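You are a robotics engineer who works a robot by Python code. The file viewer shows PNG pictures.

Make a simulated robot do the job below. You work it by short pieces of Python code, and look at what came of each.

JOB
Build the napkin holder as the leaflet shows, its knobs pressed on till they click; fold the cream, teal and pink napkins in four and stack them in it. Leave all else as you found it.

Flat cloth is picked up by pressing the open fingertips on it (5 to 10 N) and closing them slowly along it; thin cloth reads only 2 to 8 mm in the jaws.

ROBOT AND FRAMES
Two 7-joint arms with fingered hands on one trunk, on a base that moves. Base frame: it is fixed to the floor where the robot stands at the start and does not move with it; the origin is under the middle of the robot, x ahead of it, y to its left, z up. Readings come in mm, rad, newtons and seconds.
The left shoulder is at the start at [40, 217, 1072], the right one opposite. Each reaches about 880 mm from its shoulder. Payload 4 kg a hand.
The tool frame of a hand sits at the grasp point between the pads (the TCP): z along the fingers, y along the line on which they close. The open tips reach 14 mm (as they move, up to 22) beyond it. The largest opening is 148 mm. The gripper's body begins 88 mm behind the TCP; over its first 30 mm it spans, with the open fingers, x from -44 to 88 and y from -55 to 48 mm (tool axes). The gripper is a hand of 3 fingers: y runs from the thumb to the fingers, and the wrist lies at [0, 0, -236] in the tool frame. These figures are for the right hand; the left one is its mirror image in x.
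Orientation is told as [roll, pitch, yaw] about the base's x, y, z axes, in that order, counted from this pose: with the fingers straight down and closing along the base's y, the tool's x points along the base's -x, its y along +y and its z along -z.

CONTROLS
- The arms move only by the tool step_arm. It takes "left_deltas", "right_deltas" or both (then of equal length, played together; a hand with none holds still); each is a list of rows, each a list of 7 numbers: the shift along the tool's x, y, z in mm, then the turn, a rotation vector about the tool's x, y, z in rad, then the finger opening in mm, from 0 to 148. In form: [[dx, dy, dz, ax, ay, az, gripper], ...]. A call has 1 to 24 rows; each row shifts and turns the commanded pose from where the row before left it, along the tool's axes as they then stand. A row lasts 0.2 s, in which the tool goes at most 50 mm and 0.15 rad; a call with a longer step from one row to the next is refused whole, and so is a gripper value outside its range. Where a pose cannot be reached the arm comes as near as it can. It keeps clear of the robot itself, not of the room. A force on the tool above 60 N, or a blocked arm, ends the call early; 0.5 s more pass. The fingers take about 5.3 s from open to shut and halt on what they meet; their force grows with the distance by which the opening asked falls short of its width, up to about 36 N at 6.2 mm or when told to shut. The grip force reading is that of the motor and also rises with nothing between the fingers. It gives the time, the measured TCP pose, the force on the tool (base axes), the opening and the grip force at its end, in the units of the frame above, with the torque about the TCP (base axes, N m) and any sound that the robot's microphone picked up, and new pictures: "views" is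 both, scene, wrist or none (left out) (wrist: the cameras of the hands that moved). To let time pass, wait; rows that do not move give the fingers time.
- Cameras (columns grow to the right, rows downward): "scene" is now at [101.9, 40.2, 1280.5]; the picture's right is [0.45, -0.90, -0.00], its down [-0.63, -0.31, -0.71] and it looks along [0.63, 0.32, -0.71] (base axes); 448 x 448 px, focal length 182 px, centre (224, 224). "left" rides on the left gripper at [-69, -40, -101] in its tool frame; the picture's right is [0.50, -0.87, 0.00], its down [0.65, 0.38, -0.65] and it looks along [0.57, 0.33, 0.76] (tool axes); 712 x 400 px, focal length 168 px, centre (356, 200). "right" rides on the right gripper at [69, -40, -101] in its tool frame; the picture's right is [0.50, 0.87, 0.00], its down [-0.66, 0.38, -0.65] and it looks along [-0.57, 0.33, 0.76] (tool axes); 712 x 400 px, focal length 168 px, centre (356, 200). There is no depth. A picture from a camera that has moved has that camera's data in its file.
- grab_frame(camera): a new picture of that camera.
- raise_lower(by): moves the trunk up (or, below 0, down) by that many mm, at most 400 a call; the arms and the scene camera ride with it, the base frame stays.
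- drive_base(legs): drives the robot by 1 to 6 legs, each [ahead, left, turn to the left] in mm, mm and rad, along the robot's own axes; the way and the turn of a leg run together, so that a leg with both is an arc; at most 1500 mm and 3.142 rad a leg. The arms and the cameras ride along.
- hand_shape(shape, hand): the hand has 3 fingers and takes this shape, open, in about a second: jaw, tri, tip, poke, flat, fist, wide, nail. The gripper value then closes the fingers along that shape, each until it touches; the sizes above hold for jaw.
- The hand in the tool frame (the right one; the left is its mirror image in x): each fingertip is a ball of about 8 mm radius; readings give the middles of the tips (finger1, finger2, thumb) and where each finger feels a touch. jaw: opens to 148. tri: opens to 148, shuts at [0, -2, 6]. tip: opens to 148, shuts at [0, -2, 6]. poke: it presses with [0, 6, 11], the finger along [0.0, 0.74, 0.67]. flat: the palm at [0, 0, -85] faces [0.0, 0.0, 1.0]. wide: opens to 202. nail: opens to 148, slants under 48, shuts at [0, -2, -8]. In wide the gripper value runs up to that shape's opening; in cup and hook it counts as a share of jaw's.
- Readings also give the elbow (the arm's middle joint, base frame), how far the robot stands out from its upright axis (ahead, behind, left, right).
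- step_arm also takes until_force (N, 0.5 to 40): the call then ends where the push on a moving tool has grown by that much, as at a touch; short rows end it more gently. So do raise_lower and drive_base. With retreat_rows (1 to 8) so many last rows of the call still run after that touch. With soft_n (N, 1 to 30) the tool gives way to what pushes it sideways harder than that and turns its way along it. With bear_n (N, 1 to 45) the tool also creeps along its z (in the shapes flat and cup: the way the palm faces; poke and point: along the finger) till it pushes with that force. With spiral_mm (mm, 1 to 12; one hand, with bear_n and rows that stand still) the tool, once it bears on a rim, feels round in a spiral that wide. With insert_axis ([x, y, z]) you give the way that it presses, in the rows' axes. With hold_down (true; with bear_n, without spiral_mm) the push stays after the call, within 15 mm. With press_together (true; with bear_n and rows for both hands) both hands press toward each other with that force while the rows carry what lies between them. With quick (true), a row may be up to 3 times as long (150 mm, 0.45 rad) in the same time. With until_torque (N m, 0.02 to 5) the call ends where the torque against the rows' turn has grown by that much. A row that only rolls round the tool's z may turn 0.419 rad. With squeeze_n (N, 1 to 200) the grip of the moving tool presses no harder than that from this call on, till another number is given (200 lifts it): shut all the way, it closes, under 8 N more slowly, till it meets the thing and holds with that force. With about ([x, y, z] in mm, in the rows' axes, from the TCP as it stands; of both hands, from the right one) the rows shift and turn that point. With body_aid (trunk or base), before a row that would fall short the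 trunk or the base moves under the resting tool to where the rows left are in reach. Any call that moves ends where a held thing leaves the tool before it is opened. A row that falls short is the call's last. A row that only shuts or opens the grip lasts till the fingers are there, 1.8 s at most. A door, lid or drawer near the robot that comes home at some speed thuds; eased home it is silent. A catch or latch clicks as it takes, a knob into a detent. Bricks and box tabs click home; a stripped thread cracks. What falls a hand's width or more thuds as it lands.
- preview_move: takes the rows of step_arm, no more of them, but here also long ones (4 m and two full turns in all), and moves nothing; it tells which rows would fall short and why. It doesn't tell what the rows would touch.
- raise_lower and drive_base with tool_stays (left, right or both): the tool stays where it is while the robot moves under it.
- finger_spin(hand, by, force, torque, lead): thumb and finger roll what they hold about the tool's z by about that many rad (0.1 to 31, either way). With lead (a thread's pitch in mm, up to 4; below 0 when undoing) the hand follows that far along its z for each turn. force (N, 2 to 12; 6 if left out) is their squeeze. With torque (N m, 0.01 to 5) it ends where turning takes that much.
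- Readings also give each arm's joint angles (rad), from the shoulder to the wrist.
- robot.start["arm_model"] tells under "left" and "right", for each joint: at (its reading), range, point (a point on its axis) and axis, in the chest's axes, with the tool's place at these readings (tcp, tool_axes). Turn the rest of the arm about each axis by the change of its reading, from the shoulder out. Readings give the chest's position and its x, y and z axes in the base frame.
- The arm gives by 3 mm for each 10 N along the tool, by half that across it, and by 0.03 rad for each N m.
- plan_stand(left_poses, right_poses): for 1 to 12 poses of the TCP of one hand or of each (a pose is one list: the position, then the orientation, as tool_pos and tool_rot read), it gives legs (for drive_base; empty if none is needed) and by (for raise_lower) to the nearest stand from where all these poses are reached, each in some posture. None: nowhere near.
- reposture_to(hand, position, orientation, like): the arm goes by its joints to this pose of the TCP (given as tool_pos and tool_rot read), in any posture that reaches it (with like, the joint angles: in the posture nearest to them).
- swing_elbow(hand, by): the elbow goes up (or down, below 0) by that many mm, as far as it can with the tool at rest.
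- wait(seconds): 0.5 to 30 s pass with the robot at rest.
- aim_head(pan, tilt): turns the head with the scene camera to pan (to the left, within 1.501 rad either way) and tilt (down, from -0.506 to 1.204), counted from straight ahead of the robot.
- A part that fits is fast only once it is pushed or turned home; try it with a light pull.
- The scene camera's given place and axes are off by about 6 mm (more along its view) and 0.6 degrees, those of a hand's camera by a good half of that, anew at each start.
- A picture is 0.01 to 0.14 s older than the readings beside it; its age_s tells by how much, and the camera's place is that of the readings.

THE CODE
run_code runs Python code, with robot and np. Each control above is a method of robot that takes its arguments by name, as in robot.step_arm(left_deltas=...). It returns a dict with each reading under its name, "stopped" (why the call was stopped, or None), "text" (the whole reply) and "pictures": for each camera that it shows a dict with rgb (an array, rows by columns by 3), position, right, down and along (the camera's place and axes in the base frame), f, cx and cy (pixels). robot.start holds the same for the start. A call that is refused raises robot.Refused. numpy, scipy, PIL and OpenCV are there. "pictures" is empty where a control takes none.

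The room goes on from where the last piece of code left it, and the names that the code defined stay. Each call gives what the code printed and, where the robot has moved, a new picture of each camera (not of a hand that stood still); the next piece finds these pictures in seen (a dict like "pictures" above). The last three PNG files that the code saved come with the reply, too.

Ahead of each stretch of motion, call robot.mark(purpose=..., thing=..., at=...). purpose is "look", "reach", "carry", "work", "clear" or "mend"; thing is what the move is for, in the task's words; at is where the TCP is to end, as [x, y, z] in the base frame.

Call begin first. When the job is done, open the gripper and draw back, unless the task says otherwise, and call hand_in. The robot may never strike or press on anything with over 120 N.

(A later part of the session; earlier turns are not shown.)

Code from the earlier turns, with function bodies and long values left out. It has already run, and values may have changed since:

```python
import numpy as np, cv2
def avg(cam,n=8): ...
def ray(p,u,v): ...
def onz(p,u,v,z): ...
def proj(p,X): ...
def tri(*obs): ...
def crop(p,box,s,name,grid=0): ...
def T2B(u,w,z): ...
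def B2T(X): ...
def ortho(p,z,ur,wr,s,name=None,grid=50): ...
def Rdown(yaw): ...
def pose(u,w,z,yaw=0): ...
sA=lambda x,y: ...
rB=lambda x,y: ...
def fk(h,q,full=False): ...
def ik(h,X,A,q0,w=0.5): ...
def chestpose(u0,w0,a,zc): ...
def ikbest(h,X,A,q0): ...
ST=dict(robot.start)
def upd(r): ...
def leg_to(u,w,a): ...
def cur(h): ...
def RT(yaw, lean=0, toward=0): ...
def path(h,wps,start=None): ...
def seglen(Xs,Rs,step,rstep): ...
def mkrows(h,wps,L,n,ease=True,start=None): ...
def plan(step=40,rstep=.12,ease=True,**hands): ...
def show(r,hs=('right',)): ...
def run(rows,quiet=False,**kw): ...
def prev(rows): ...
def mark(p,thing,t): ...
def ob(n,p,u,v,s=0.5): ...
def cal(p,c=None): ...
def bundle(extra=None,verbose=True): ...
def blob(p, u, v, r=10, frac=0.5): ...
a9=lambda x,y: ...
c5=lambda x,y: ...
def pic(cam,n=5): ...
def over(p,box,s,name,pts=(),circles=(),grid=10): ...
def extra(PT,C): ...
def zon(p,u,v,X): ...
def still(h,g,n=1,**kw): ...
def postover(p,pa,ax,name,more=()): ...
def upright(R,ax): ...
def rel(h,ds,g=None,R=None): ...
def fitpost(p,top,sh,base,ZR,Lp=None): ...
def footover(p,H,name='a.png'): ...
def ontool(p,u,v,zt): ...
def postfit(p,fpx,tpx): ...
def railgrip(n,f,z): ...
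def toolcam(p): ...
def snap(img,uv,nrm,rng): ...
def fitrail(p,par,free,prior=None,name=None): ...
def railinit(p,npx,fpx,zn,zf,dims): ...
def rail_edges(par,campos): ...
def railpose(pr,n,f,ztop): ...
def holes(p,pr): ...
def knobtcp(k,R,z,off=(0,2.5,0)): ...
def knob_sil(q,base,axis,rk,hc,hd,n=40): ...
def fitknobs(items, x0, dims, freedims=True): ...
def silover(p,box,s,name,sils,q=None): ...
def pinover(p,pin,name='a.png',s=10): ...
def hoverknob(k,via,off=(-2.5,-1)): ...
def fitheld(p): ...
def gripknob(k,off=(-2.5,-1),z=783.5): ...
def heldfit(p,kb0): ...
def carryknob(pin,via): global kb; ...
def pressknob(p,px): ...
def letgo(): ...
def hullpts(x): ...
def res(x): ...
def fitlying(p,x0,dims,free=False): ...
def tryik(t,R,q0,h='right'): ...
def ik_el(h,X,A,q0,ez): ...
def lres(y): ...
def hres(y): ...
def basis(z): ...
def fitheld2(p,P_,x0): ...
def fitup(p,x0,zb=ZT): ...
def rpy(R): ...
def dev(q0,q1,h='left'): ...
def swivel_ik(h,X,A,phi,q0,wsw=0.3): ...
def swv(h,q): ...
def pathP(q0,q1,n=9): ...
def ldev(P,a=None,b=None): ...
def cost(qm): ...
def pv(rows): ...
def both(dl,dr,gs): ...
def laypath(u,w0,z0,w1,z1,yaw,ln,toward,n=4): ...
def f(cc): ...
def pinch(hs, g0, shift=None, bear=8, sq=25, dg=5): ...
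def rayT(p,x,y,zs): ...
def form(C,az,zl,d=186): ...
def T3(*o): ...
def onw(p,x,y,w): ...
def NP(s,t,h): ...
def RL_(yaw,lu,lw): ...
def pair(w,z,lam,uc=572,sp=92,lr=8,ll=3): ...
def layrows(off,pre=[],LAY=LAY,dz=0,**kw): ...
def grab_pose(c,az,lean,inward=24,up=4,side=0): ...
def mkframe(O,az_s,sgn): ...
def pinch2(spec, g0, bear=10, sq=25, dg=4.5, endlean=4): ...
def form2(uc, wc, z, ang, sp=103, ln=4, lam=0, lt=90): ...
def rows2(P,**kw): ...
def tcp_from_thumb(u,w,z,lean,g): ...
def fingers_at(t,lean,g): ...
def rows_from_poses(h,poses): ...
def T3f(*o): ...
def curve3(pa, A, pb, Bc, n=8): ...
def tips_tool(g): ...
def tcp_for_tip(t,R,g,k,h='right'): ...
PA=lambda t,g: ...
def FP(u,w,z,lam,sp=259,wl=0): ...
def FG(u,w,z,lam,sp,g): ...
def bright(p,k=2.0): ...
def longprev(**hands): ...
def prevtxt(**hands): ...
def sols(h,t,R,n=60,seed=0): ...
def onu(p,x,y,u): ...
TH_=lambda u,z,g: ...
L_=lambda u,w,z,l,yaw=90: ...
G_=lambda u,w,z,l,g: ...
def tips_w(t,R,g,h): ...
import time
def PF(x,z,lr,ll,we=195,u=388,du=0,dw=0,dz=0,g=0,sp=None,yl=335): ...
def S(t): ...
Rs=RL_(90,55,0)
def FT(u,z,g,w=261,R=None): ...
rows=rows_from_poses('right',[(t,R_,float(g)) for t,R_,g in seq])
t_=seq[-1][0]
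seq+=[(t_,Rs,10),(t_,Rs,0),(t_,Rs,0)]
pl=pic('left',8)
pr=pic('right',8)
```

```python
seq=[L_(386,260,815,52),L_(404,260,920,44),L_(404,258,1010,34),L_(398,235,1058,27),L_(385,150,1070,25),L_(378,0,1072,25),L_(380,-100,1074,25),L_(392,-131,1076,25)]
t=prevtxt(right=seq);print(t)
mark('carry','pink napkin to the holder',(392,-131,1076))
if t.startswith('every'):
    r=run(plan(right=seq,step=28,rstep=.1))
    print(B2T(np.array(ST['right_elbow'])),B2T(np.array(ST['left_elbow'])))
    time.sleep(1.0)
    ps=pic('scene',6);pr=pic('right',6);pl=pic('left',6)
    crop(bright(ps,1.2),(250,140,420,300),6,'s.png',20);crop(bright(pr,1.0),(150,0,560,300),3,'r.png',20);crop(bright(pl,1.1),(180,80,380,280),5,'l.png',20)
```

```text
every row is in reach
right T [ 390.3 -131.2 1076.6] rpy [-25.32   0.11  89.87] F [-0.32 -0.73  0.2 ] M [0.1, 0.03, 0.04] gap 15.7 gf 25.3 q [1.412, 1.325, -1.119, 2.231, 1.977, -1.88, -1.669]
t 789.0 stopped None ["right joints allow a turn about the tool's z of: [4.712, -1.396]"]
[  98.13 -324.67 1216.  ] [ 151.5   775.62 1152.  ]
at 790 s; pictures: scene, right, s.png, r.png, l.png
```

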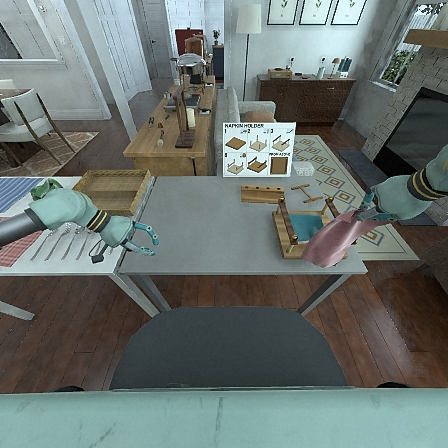

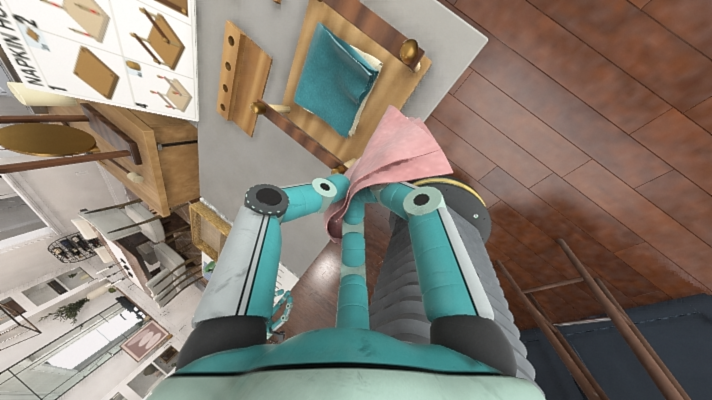

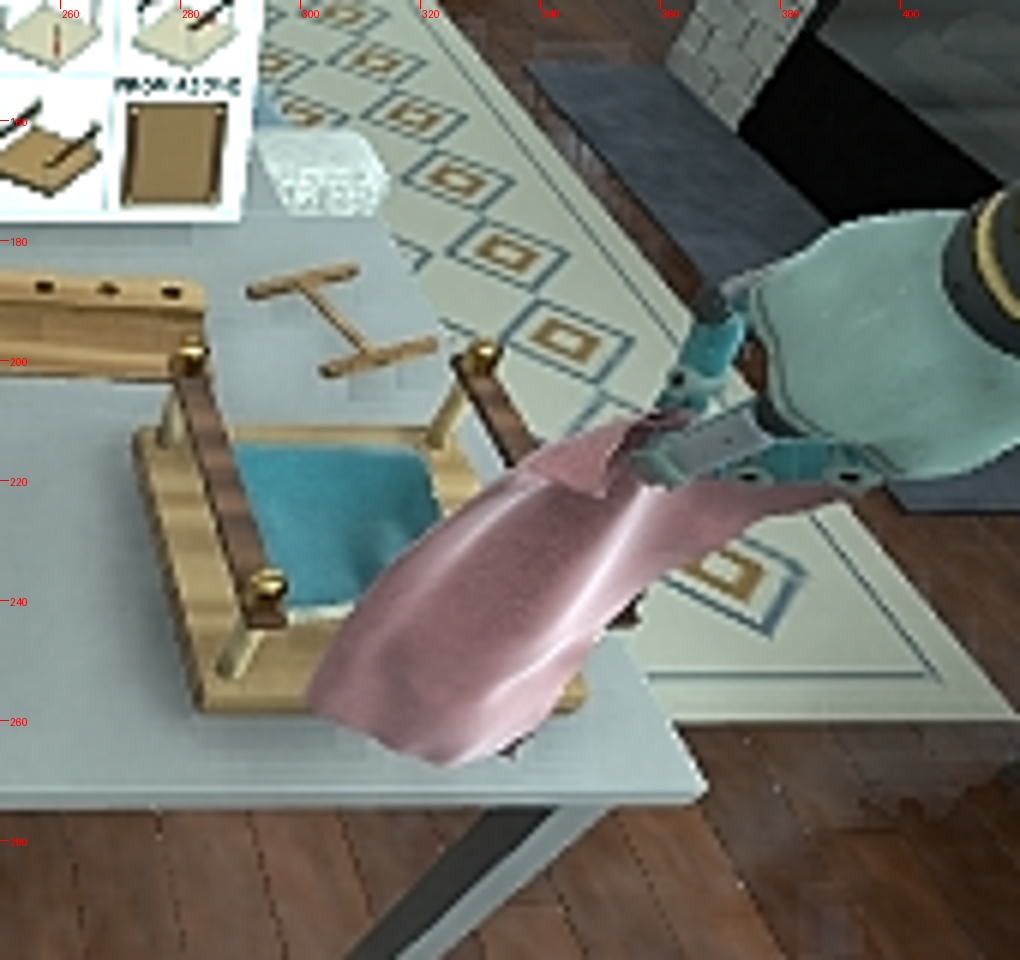

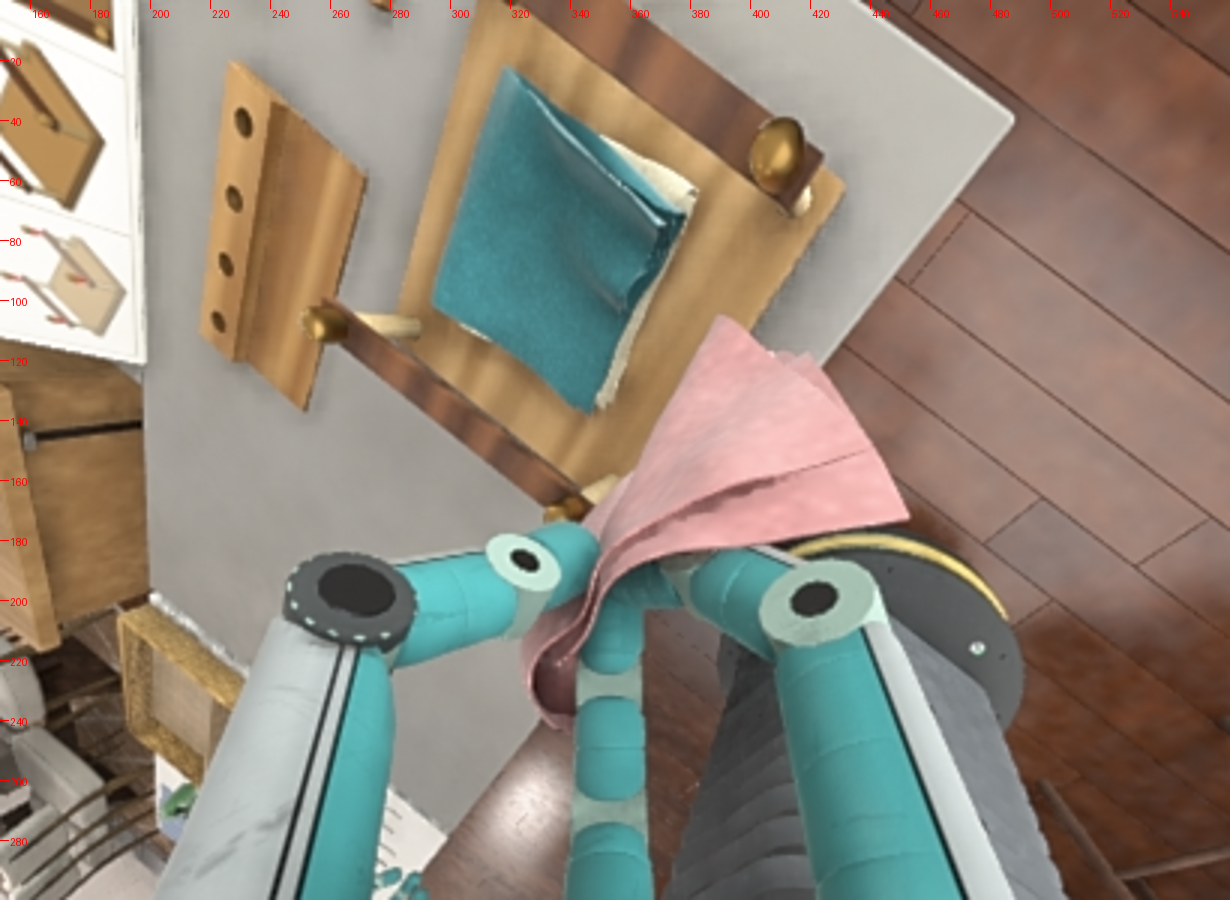

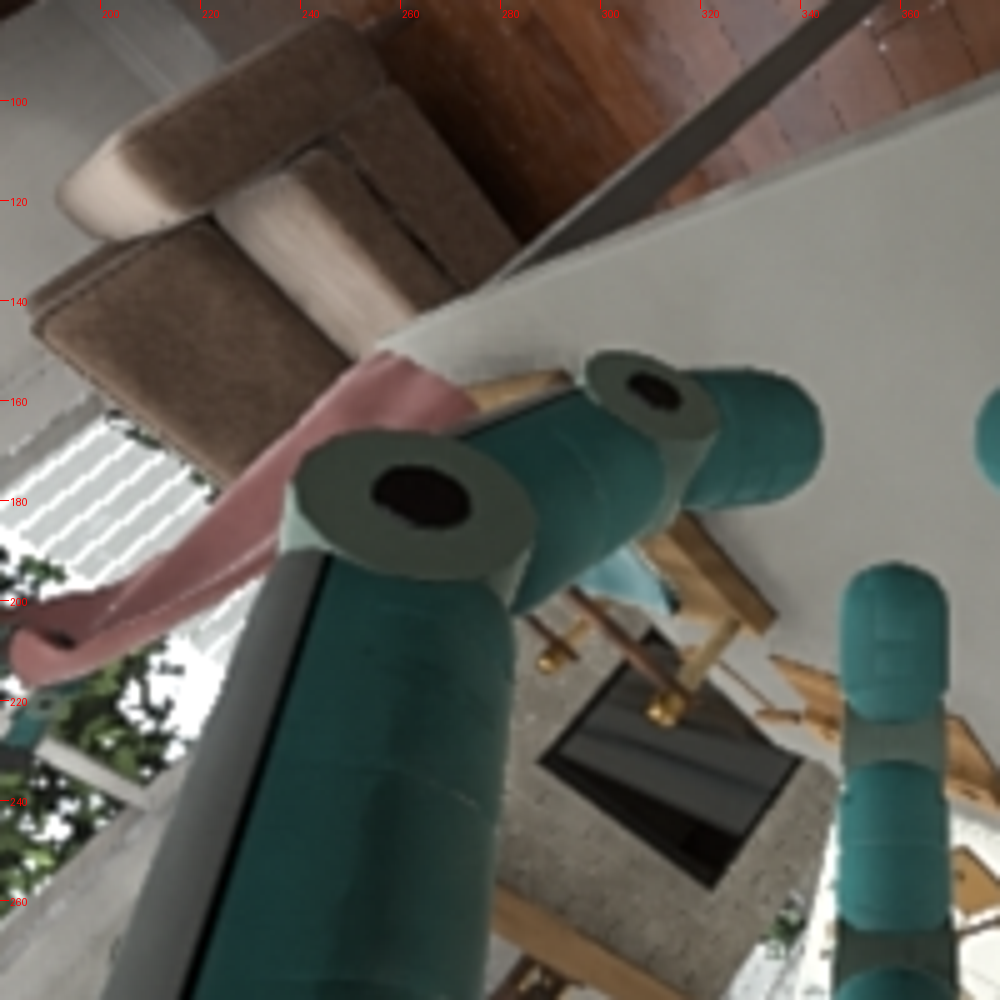

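```python
print('spine corner',T3f((ps,301,257),(pl,276,161)),rayT(ps,301,257,[800,810,820,830]))
print('mid',T3f((ps,324,268),(pl,257,150.5)),rayT(ps,324,268,[800,810,820,830]))
print('open corner',rayT(ps,335,266,[800,810,820,830]),rayT(pr,390.5,105,[800,820,840,900,950]),rayT(pr,419,118,[800,810,820,840]),rayT(pr,407,117,[800,810,820,840]))
print(T3f((ps,335,266),(pr,419,118)),T3f((ps,343,258),(pr,390.5,105)))
print('top corner',T3f((ps,391,222.5),(pr,453,172)))
ortho(cal(pr),808,(400,720),(-290,20),3,'o.png')
crop(bright(ps,1.3),(295,205,395,275),10,'s.png',10)
```

```text
spine corner (array([430. , -61.2, 803.5]), [2.8, 2.8]) [array([429., -62., 800.]), array([423., -57., 810.]), array([417., -52., 820.]), array([411., -48., 830.])]
mid (array([ 376.7, -130.4,  807.7]), [0.5, 0.5]) [array([ 380., -135.,  800.]), array([ 375., -129.,  810.]), array([ 370., -123.,  820.]), array([ 364., -117.,  830.])]
open corner [array([ 388., -180.,  800.]), array([ 383., -173.,  810.]), array([ 377., -166.,  820.]), array([ 372., -159.,  830.])] [array([ 455., -169.,  800.]), array([ 452., -171.,  820.]), array([ 448., -173.,  840.]), array([ 436., -178.,  900.]), array([ 427., -182.,  950.])] [array([ 395., -181.,  800.]), array([ 394., -181.,  810.]), array([ 394., -182.,  820.]), array([ 393., -183.,  840.])] [array([ 415., -170.,  800.]), array([ 414., -171.,  810.]), array([ 413., -172.,  820.]), array([ 411., -173.,  840.])]
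(array([ 392.9, -182. ,  794.6]), [2.4, 2.4]) (array([ 422.5, -184.7,  844.6]), [26.5, 26.5])
top corner (array([ 355.3, -183.8, 1081.2]), [2.6, 2.6])
at 790 s; pictures: o.png, s.png
```

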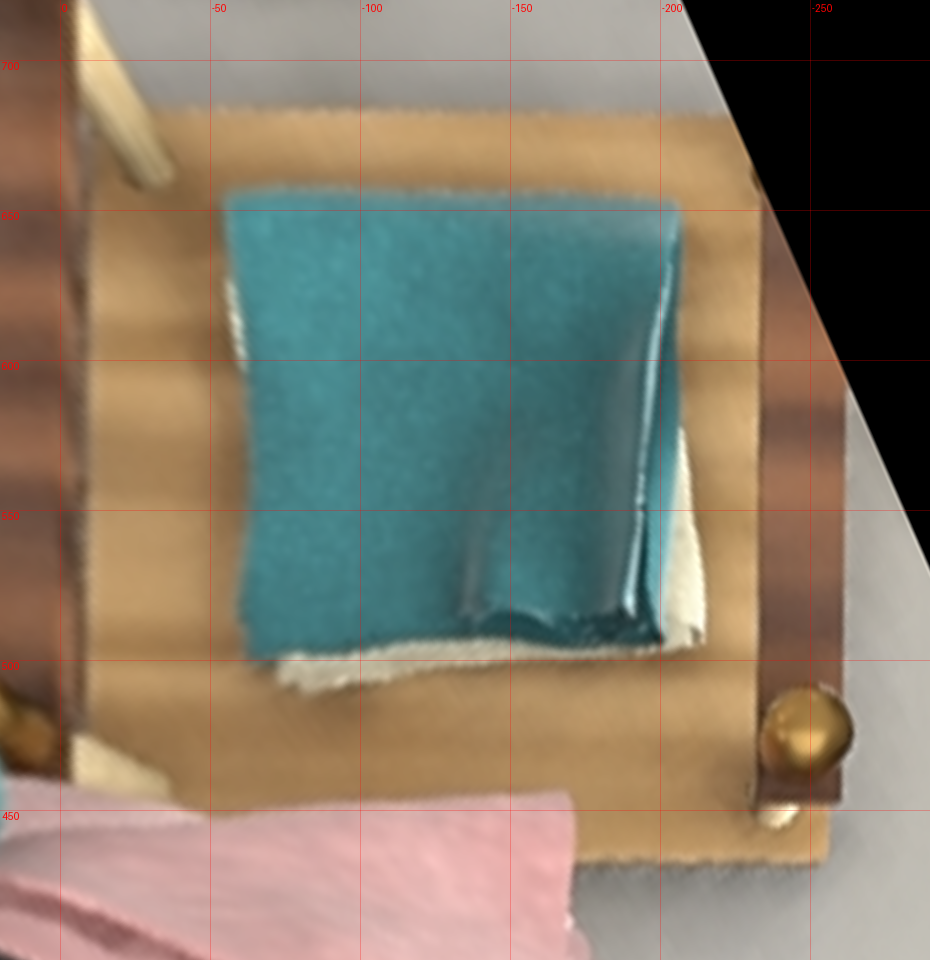

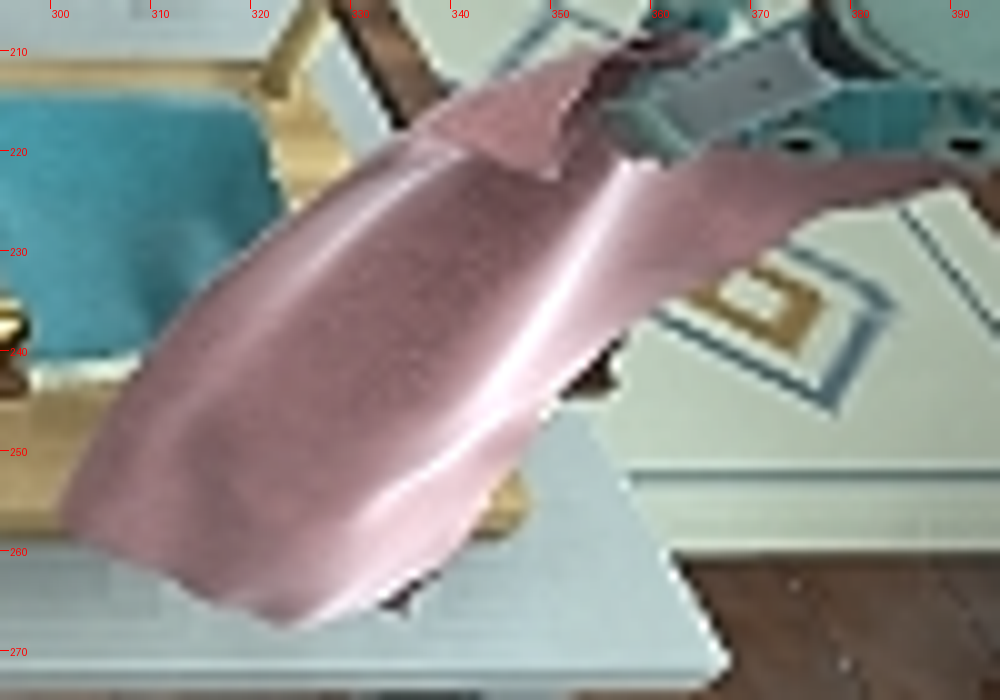

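```python
seq=[L_(392,-135,1056,25),L_(410,-137,1049,25),L_(460,-137,1048,25),L_(515,-137,1048,25),L_(553,-136,1014,27),L_(598,-135,970,30)]
t=prevtxt(right=seq+[L_(632,-134,932,32),L_(690,-134,935,34)]);print(t)
mark('work','fold the pink napkin in four on the stack',(598,-135,970))
if t.startswith('every'):
    r=run(plan(right=seq,step=14,rstep=.1))
    ps=pic('scene',6);pr=pic('right',6)
    crop(bright(ps,1.2),(260,170,380,280),8,'s.png',20);crop(bright(pr,1.0),(250,40,600,330),3,'r.png',20)
```

```text
every row is in reach
right T [ 597.67 -134.42  969.5 ] rpy [-29.79  -0.11  90.22] F [-0.71 -0.13  0.4 ] M [0.04, -0.05, 0.01] gap 15.7 gf 25.5 q [1.182, 0.887, -1.072, 1.48, 1.496, -1.513, -2.178]
t 794.7 stopped None ["right joints allow a turn about the tool's z of: [5.236, -0.698]"]
at 795 s; pictures: scene, right, s.png, r.png
```

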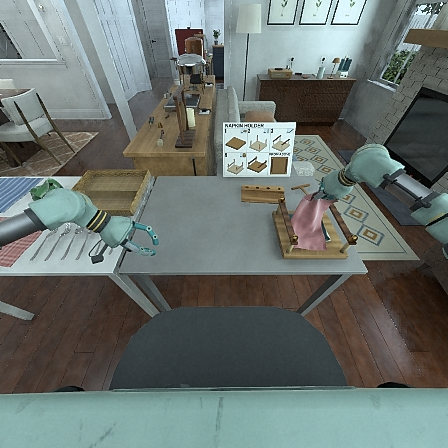

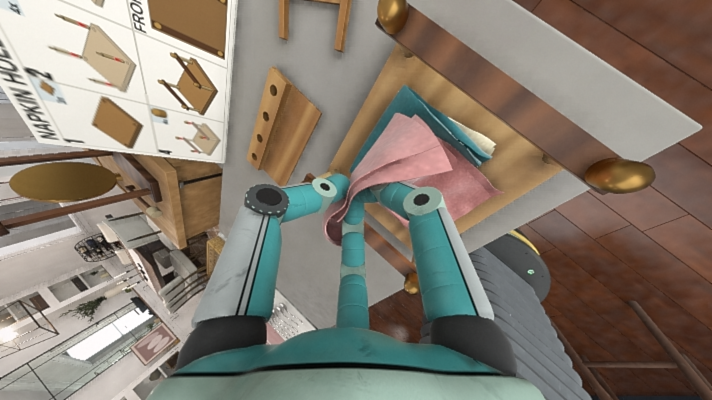

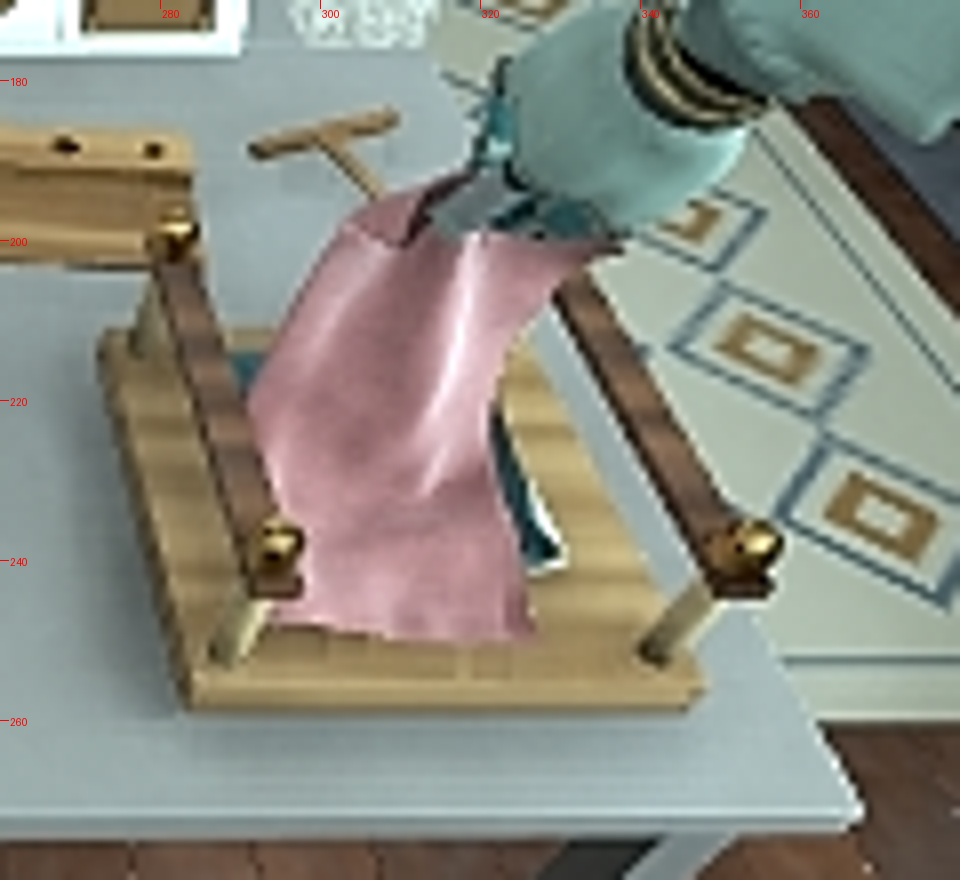

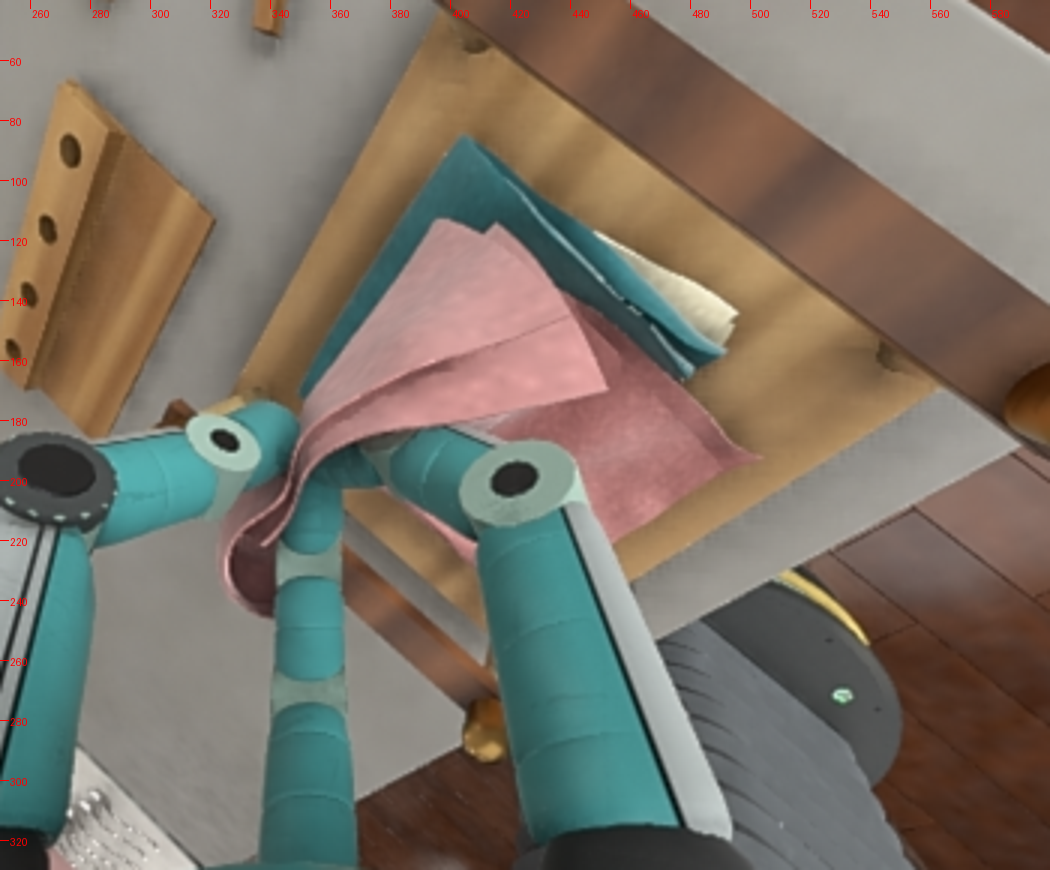

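```python
print('open corner',T3f((ps,327,249),(pr,504,192.5)),rayT(pr,504,192.5,[795,800,810]))
print('spine corner',rayT(ps,294.5,247.5,[795,800,810]))
print('end mid',rayT(ps,311,249.5,[795,800,810]),rayT(pr,456,220,[795,800,810]))
print('teal corner',T3f((ps,330,239.5),(pr,492,157.5)),'cream',T3f((ps,331,241),(pr,496,144)))
ortho(cal(pr),800,(400,720),(-290,20),3,'o.png');ortho(cal(ps),800,(400,720),(-290,20),3,'o2.png')
```

```text
open corner (array([ 462.6, -178.9,  802.6]), [2.4, 2.4]) [array([ 458., -180.,  795.]), array([ 460., -181.,  800.]), array([ 464., -181.,  810.])]
spine corner [array([478., -50., 795.]), array([474., -48., 800.]), array([468., -43., 810.])]
end mid [array([ 467., -115.,  795.]), array([ 464., -113.,  800.]), array([ 457., -107.,  810.])] [array([ 464., -108.,  795.]), array([ 466., -110.,  800.]), array([ 471., -114.,  810.])]
teal corner (array([ 507.5, -203.6,  807.8]), [0.4, 0.4]) cream (array([ 512.6, -217.5,  790.1]), [0.4, 0.4])
at 795 s; pictures: o.png, o2.png
```

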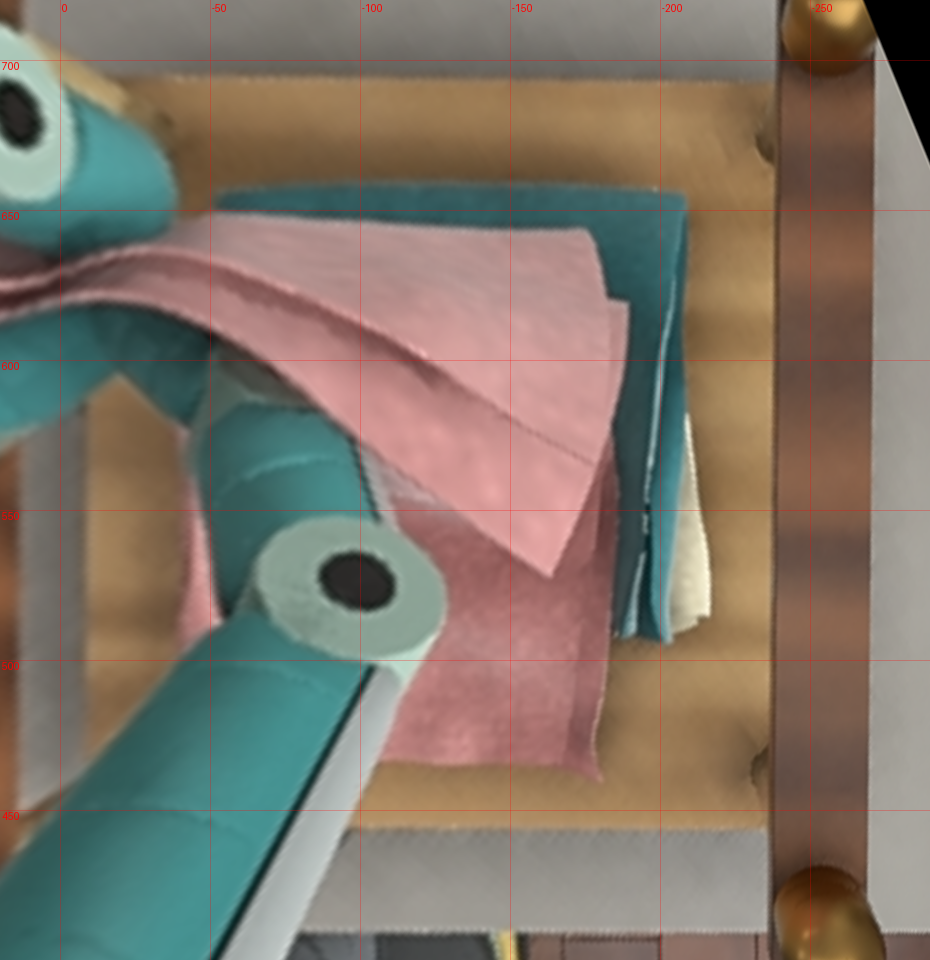

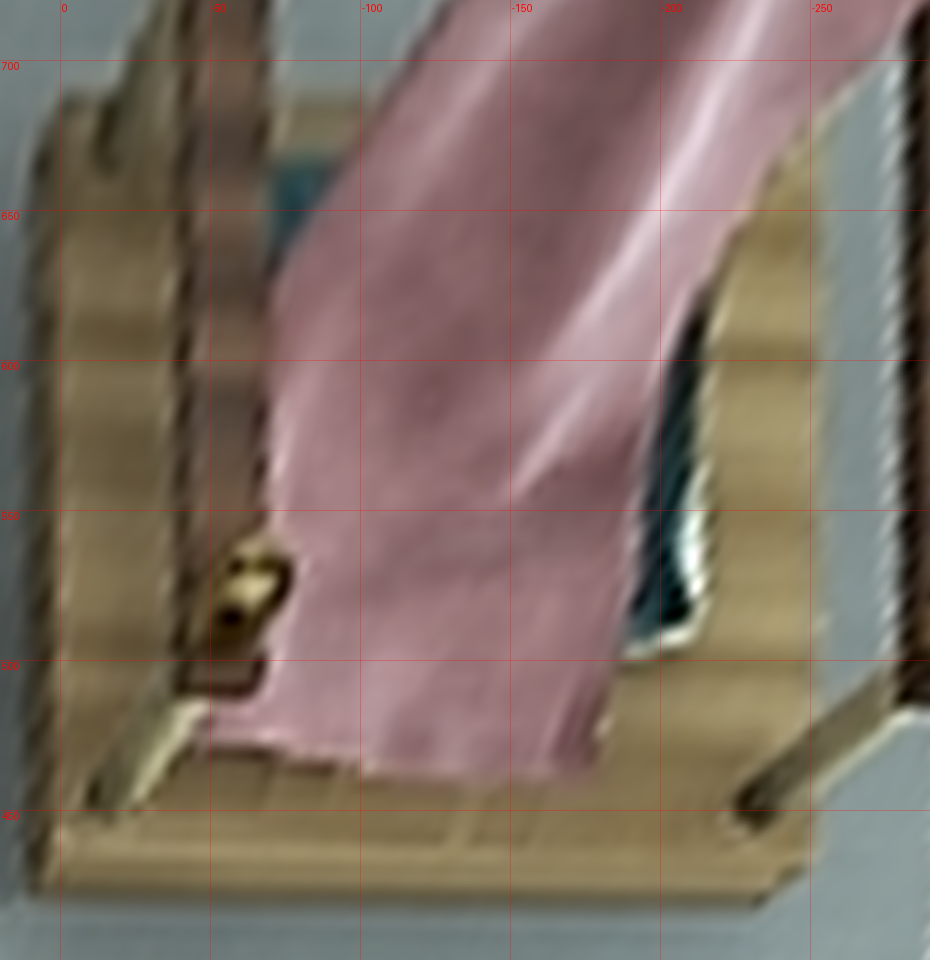

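```python
seq=[L_(615,-148,968,31),L_(645,-152,964,32),L_(670,-148,950,33),L_(686,-143,933,34)]
t=prevtxt(right=seq);print(t)
if t.startswith('every'):
    r=run(plan(right=seq,step=11,rstep=.1))
    ps=pic('scene',6);pr=pic('right',6)
    crop(bright(ps,1.2),(260,170,380,280),8,'s.png',20);crop(bright(pr,1.0),(250,80,600,370),3,'r.png',20);ortho(cal(pr),812,(400,720),(-290,20),3,'o.png')
```

```text
every row is in reach
right T [ 686.63 -141.86  933.6 ] rpy [-33.92   0.11  89.93] F [-0.38 -1.14  0.5 ] M [0.15, 0.07, 0.1] gap 15.7 gf 24.5 q [1.196, 0.653, -1.033, 0.984, 1.356, -1.255, -2.527]
t 797.9 stopped None ["right joints allow a turn about the tool's z of: [6.283, -0.349]"]
at 798 s; pictures: scene, right, s.png, r.png, o.png
```

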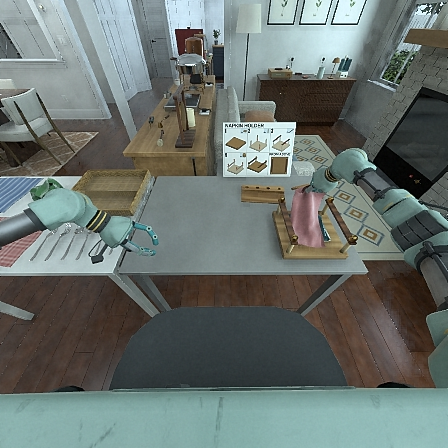

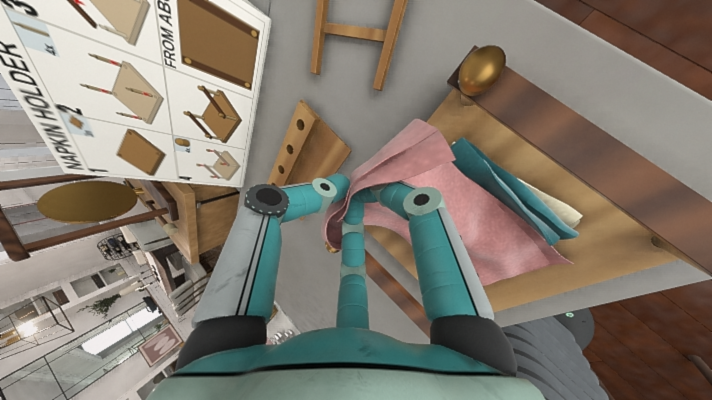

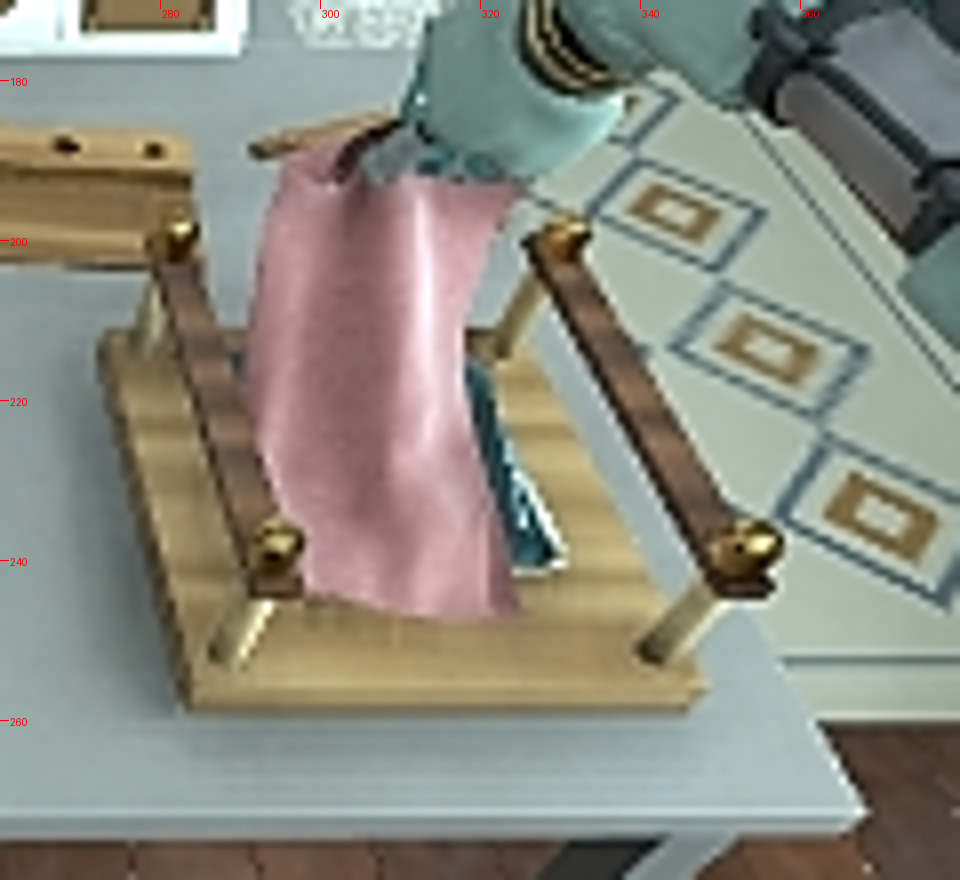

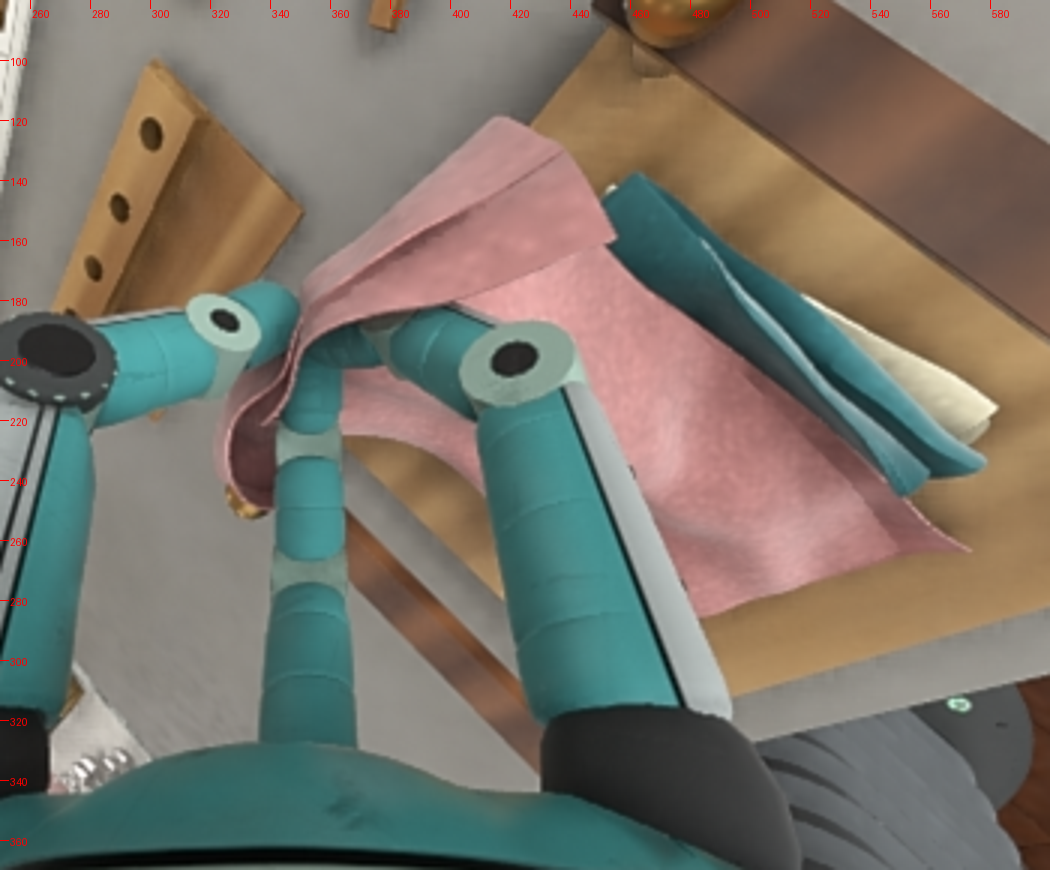

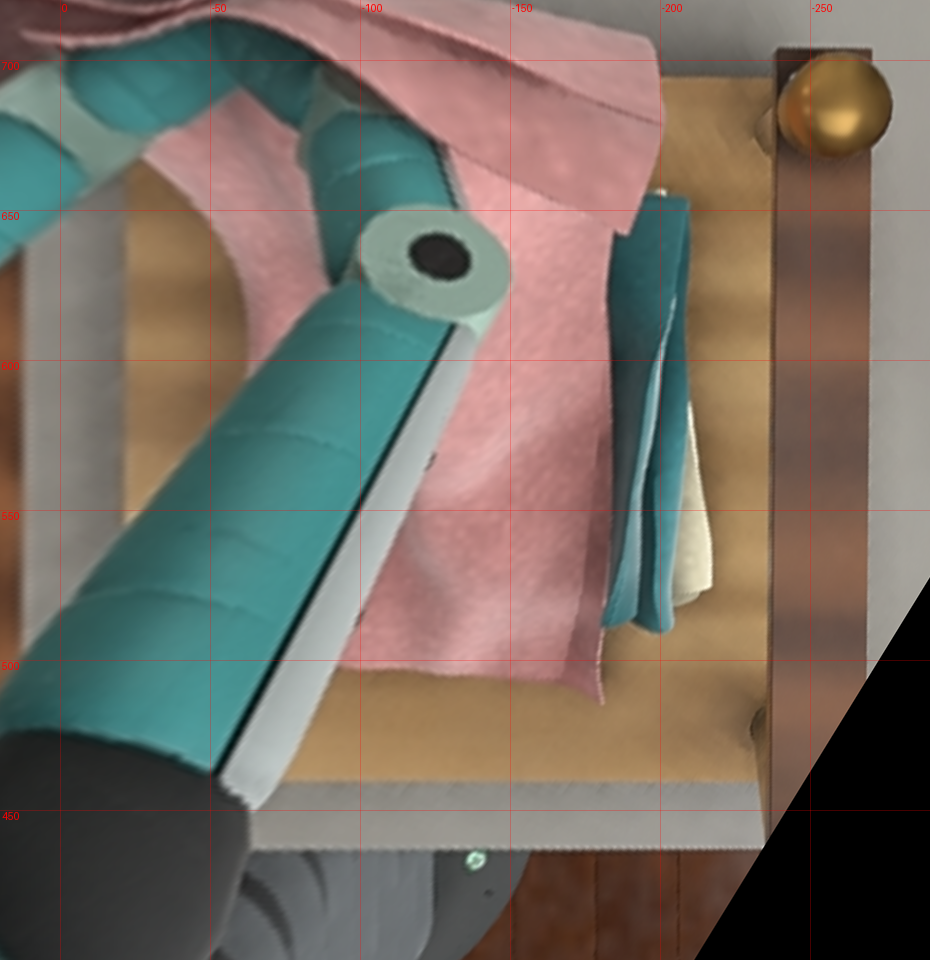

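```python
print('open corner',T3f((ps,325,246.5),(pr,574,263.5)),'mid',rayT(ps,310,246.5,[805,815]),rayT(pr,500,280,[805,815]),'left',rayT(ps,298,244.3,[800,810]))
seq=[L_(697,-146,933,36),L_(705,-146,930,37)]
t=prevtxt(right=seq);print(t)
if t.startswith('every'):
    r=run(plan(right=seq,step=6,rstep=.1))
    ps=pic('scene',6);pr=pic('right',6)
    crop(bright(ps,1.2),(260,170,380,280),8,'s.png',20);crop(bright(pr,1.0),(290,80,640,370),3,'r.png',20);ortho(cal(pr),815,(400,720),(-290,20),3,'o.png')
```

```text
open corner (array([ 477.4, -177.6,  799.7]), [2.6, 2.6]) mid [array([ 475., -110.,  805.]), array([ 468., -104.,  815.])] [array([ 492., -112.,  805.]), array([ 499., -116.,  815.])] left [array([490., -67., 800.]), array([483., -62., 810.])]
every row is in reach
right T [ 704.91 -146.72  929.8 ] rpy [-37.18   0.11  89.87] F [-0.99 -0.77  0.4 ] M [0.11, -0.02, 0.07] gap 15.7 gf 25.4 q [1.19, 0.62, -1.019, 0.895, 1.312, -1.147, -2.616]
t 799.0 stopped None ["right joints allow a turn about the tool's z of: [6.283, -0.349]"]
at 799 s; pictures: scene, right, s.png, r.png, o.png
```

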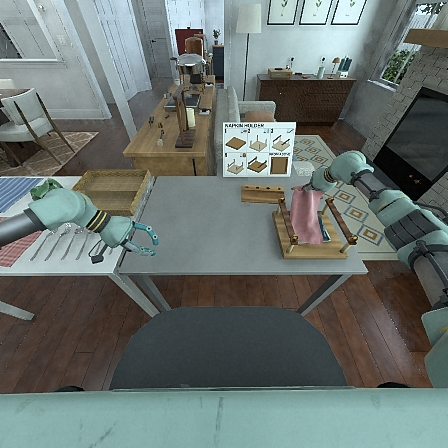

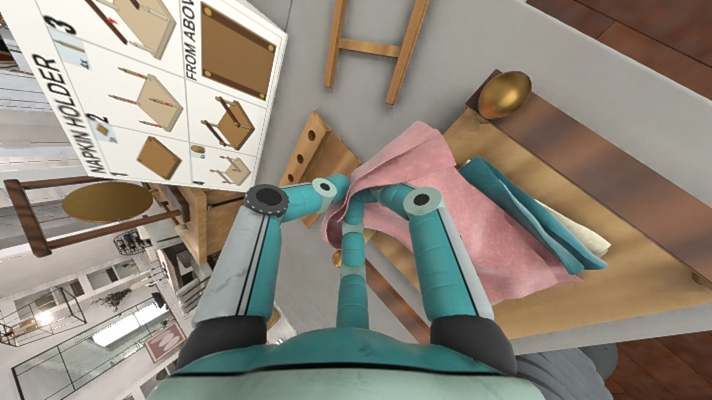

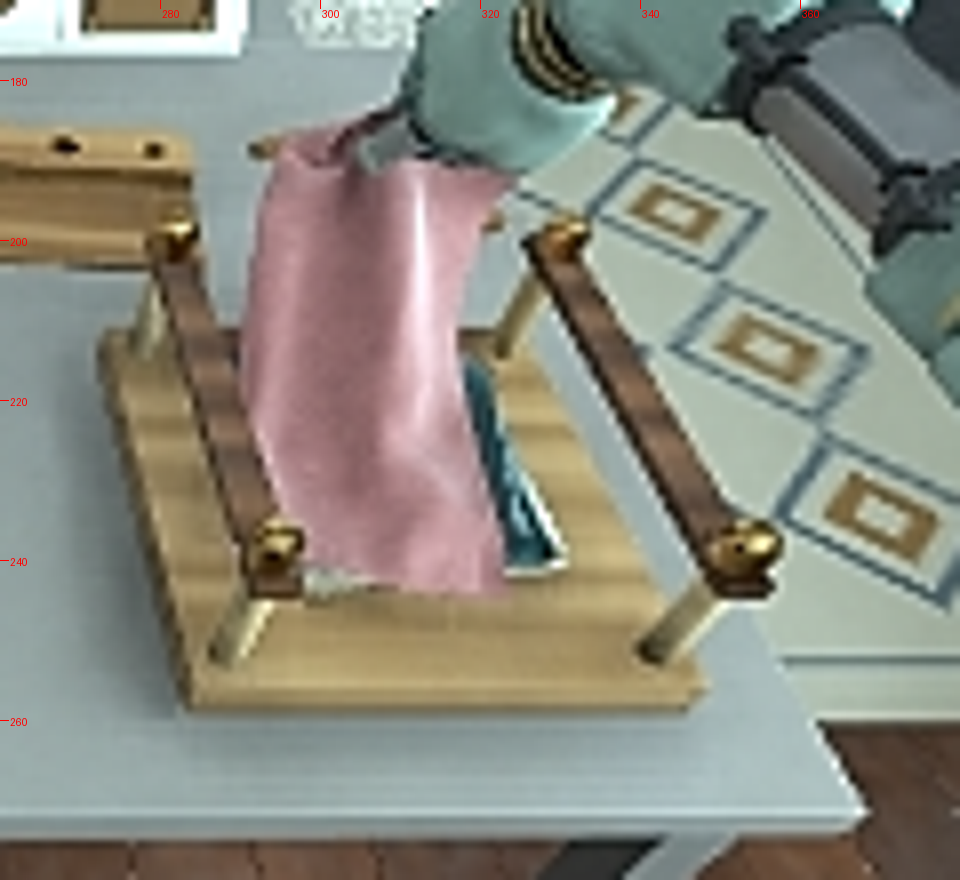

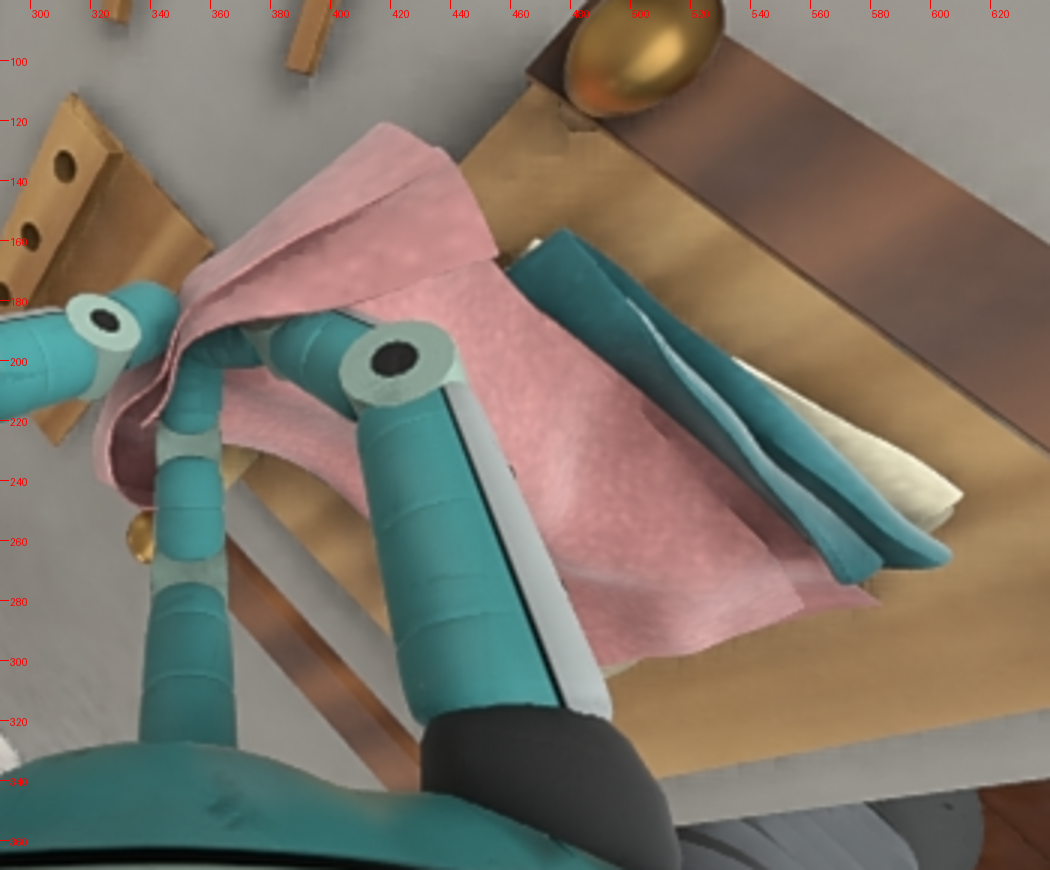

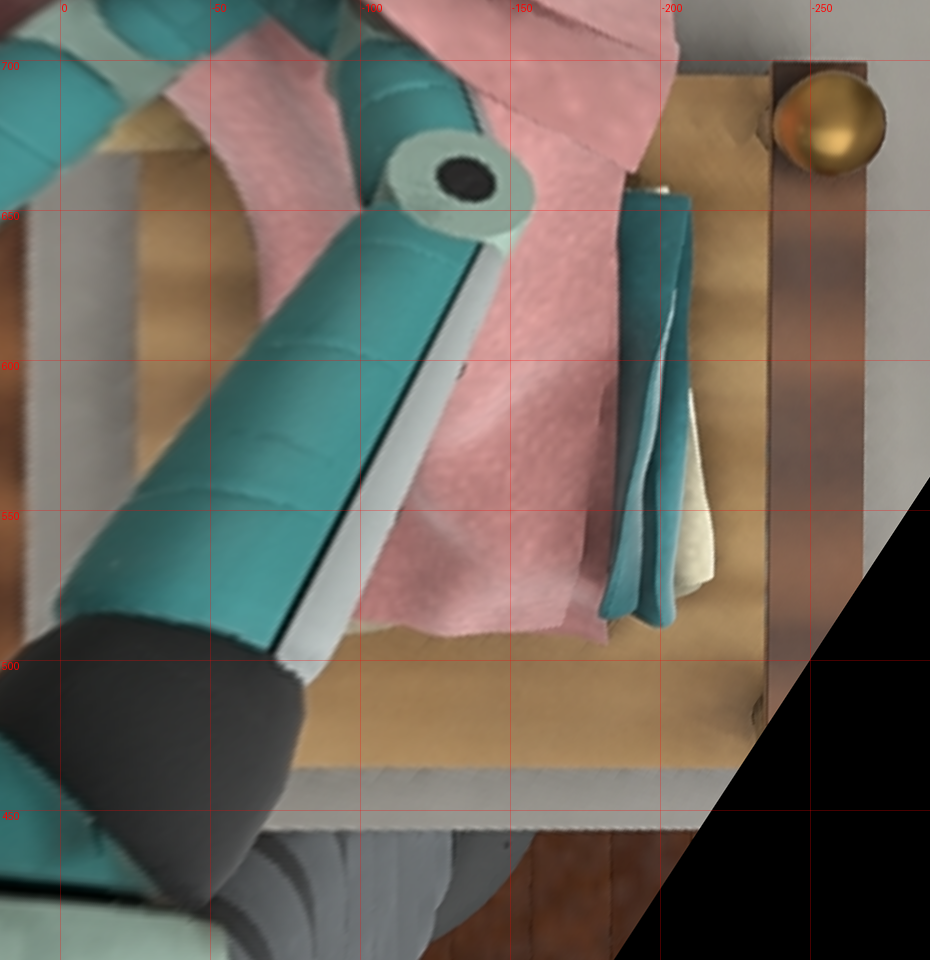

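```python
seq=[L_(668,-140,921,37),L_(622,-132,915,40),L_(580,-126,892,45),L_(552,-122,864,49)]
t=prevtxt(right=seq+[L_(528,-120,842,52)]);print(t)
mark('work','fold the pink napkin in four on the stack',(528,-120,842))
if t.startswith('every'):
    r=run(plan(right=seq,step=13,rstep=.1))
    print(B2T(np.array(ST['right_elbow'])))
    ps=pic('scene',6);pr=pic('right',6)
    crop(bright(ps,1.2),(260,170,380,280),8,'s.png',20);crop(bright(pr,1.0),(200,0,600,330),3,'r.png',20);ortho(cal(pr),815,(400,720),(-290,20),3,'o.png')
```

```text
every row is in reach
right T [ 552.3  -122.19  864.4 ] rpy [-48.87  -0.23  90.27] F [ 0.69 -1.17  1.  ] M [0.05, 0.27, 0.17] gap 15.7 gf 24.7 q [0.691, 0.993, -0.981, 1.765, 0.71, -0.983, -1.946]
t 803.1 stopped None ["right joints allow a turn about the tool's z of: [5.934, -2.094]"]
[ 135.35 -268.87 1062.  ]
at 803 s; pictures: scene, right, s.png, r.png, o.png
```

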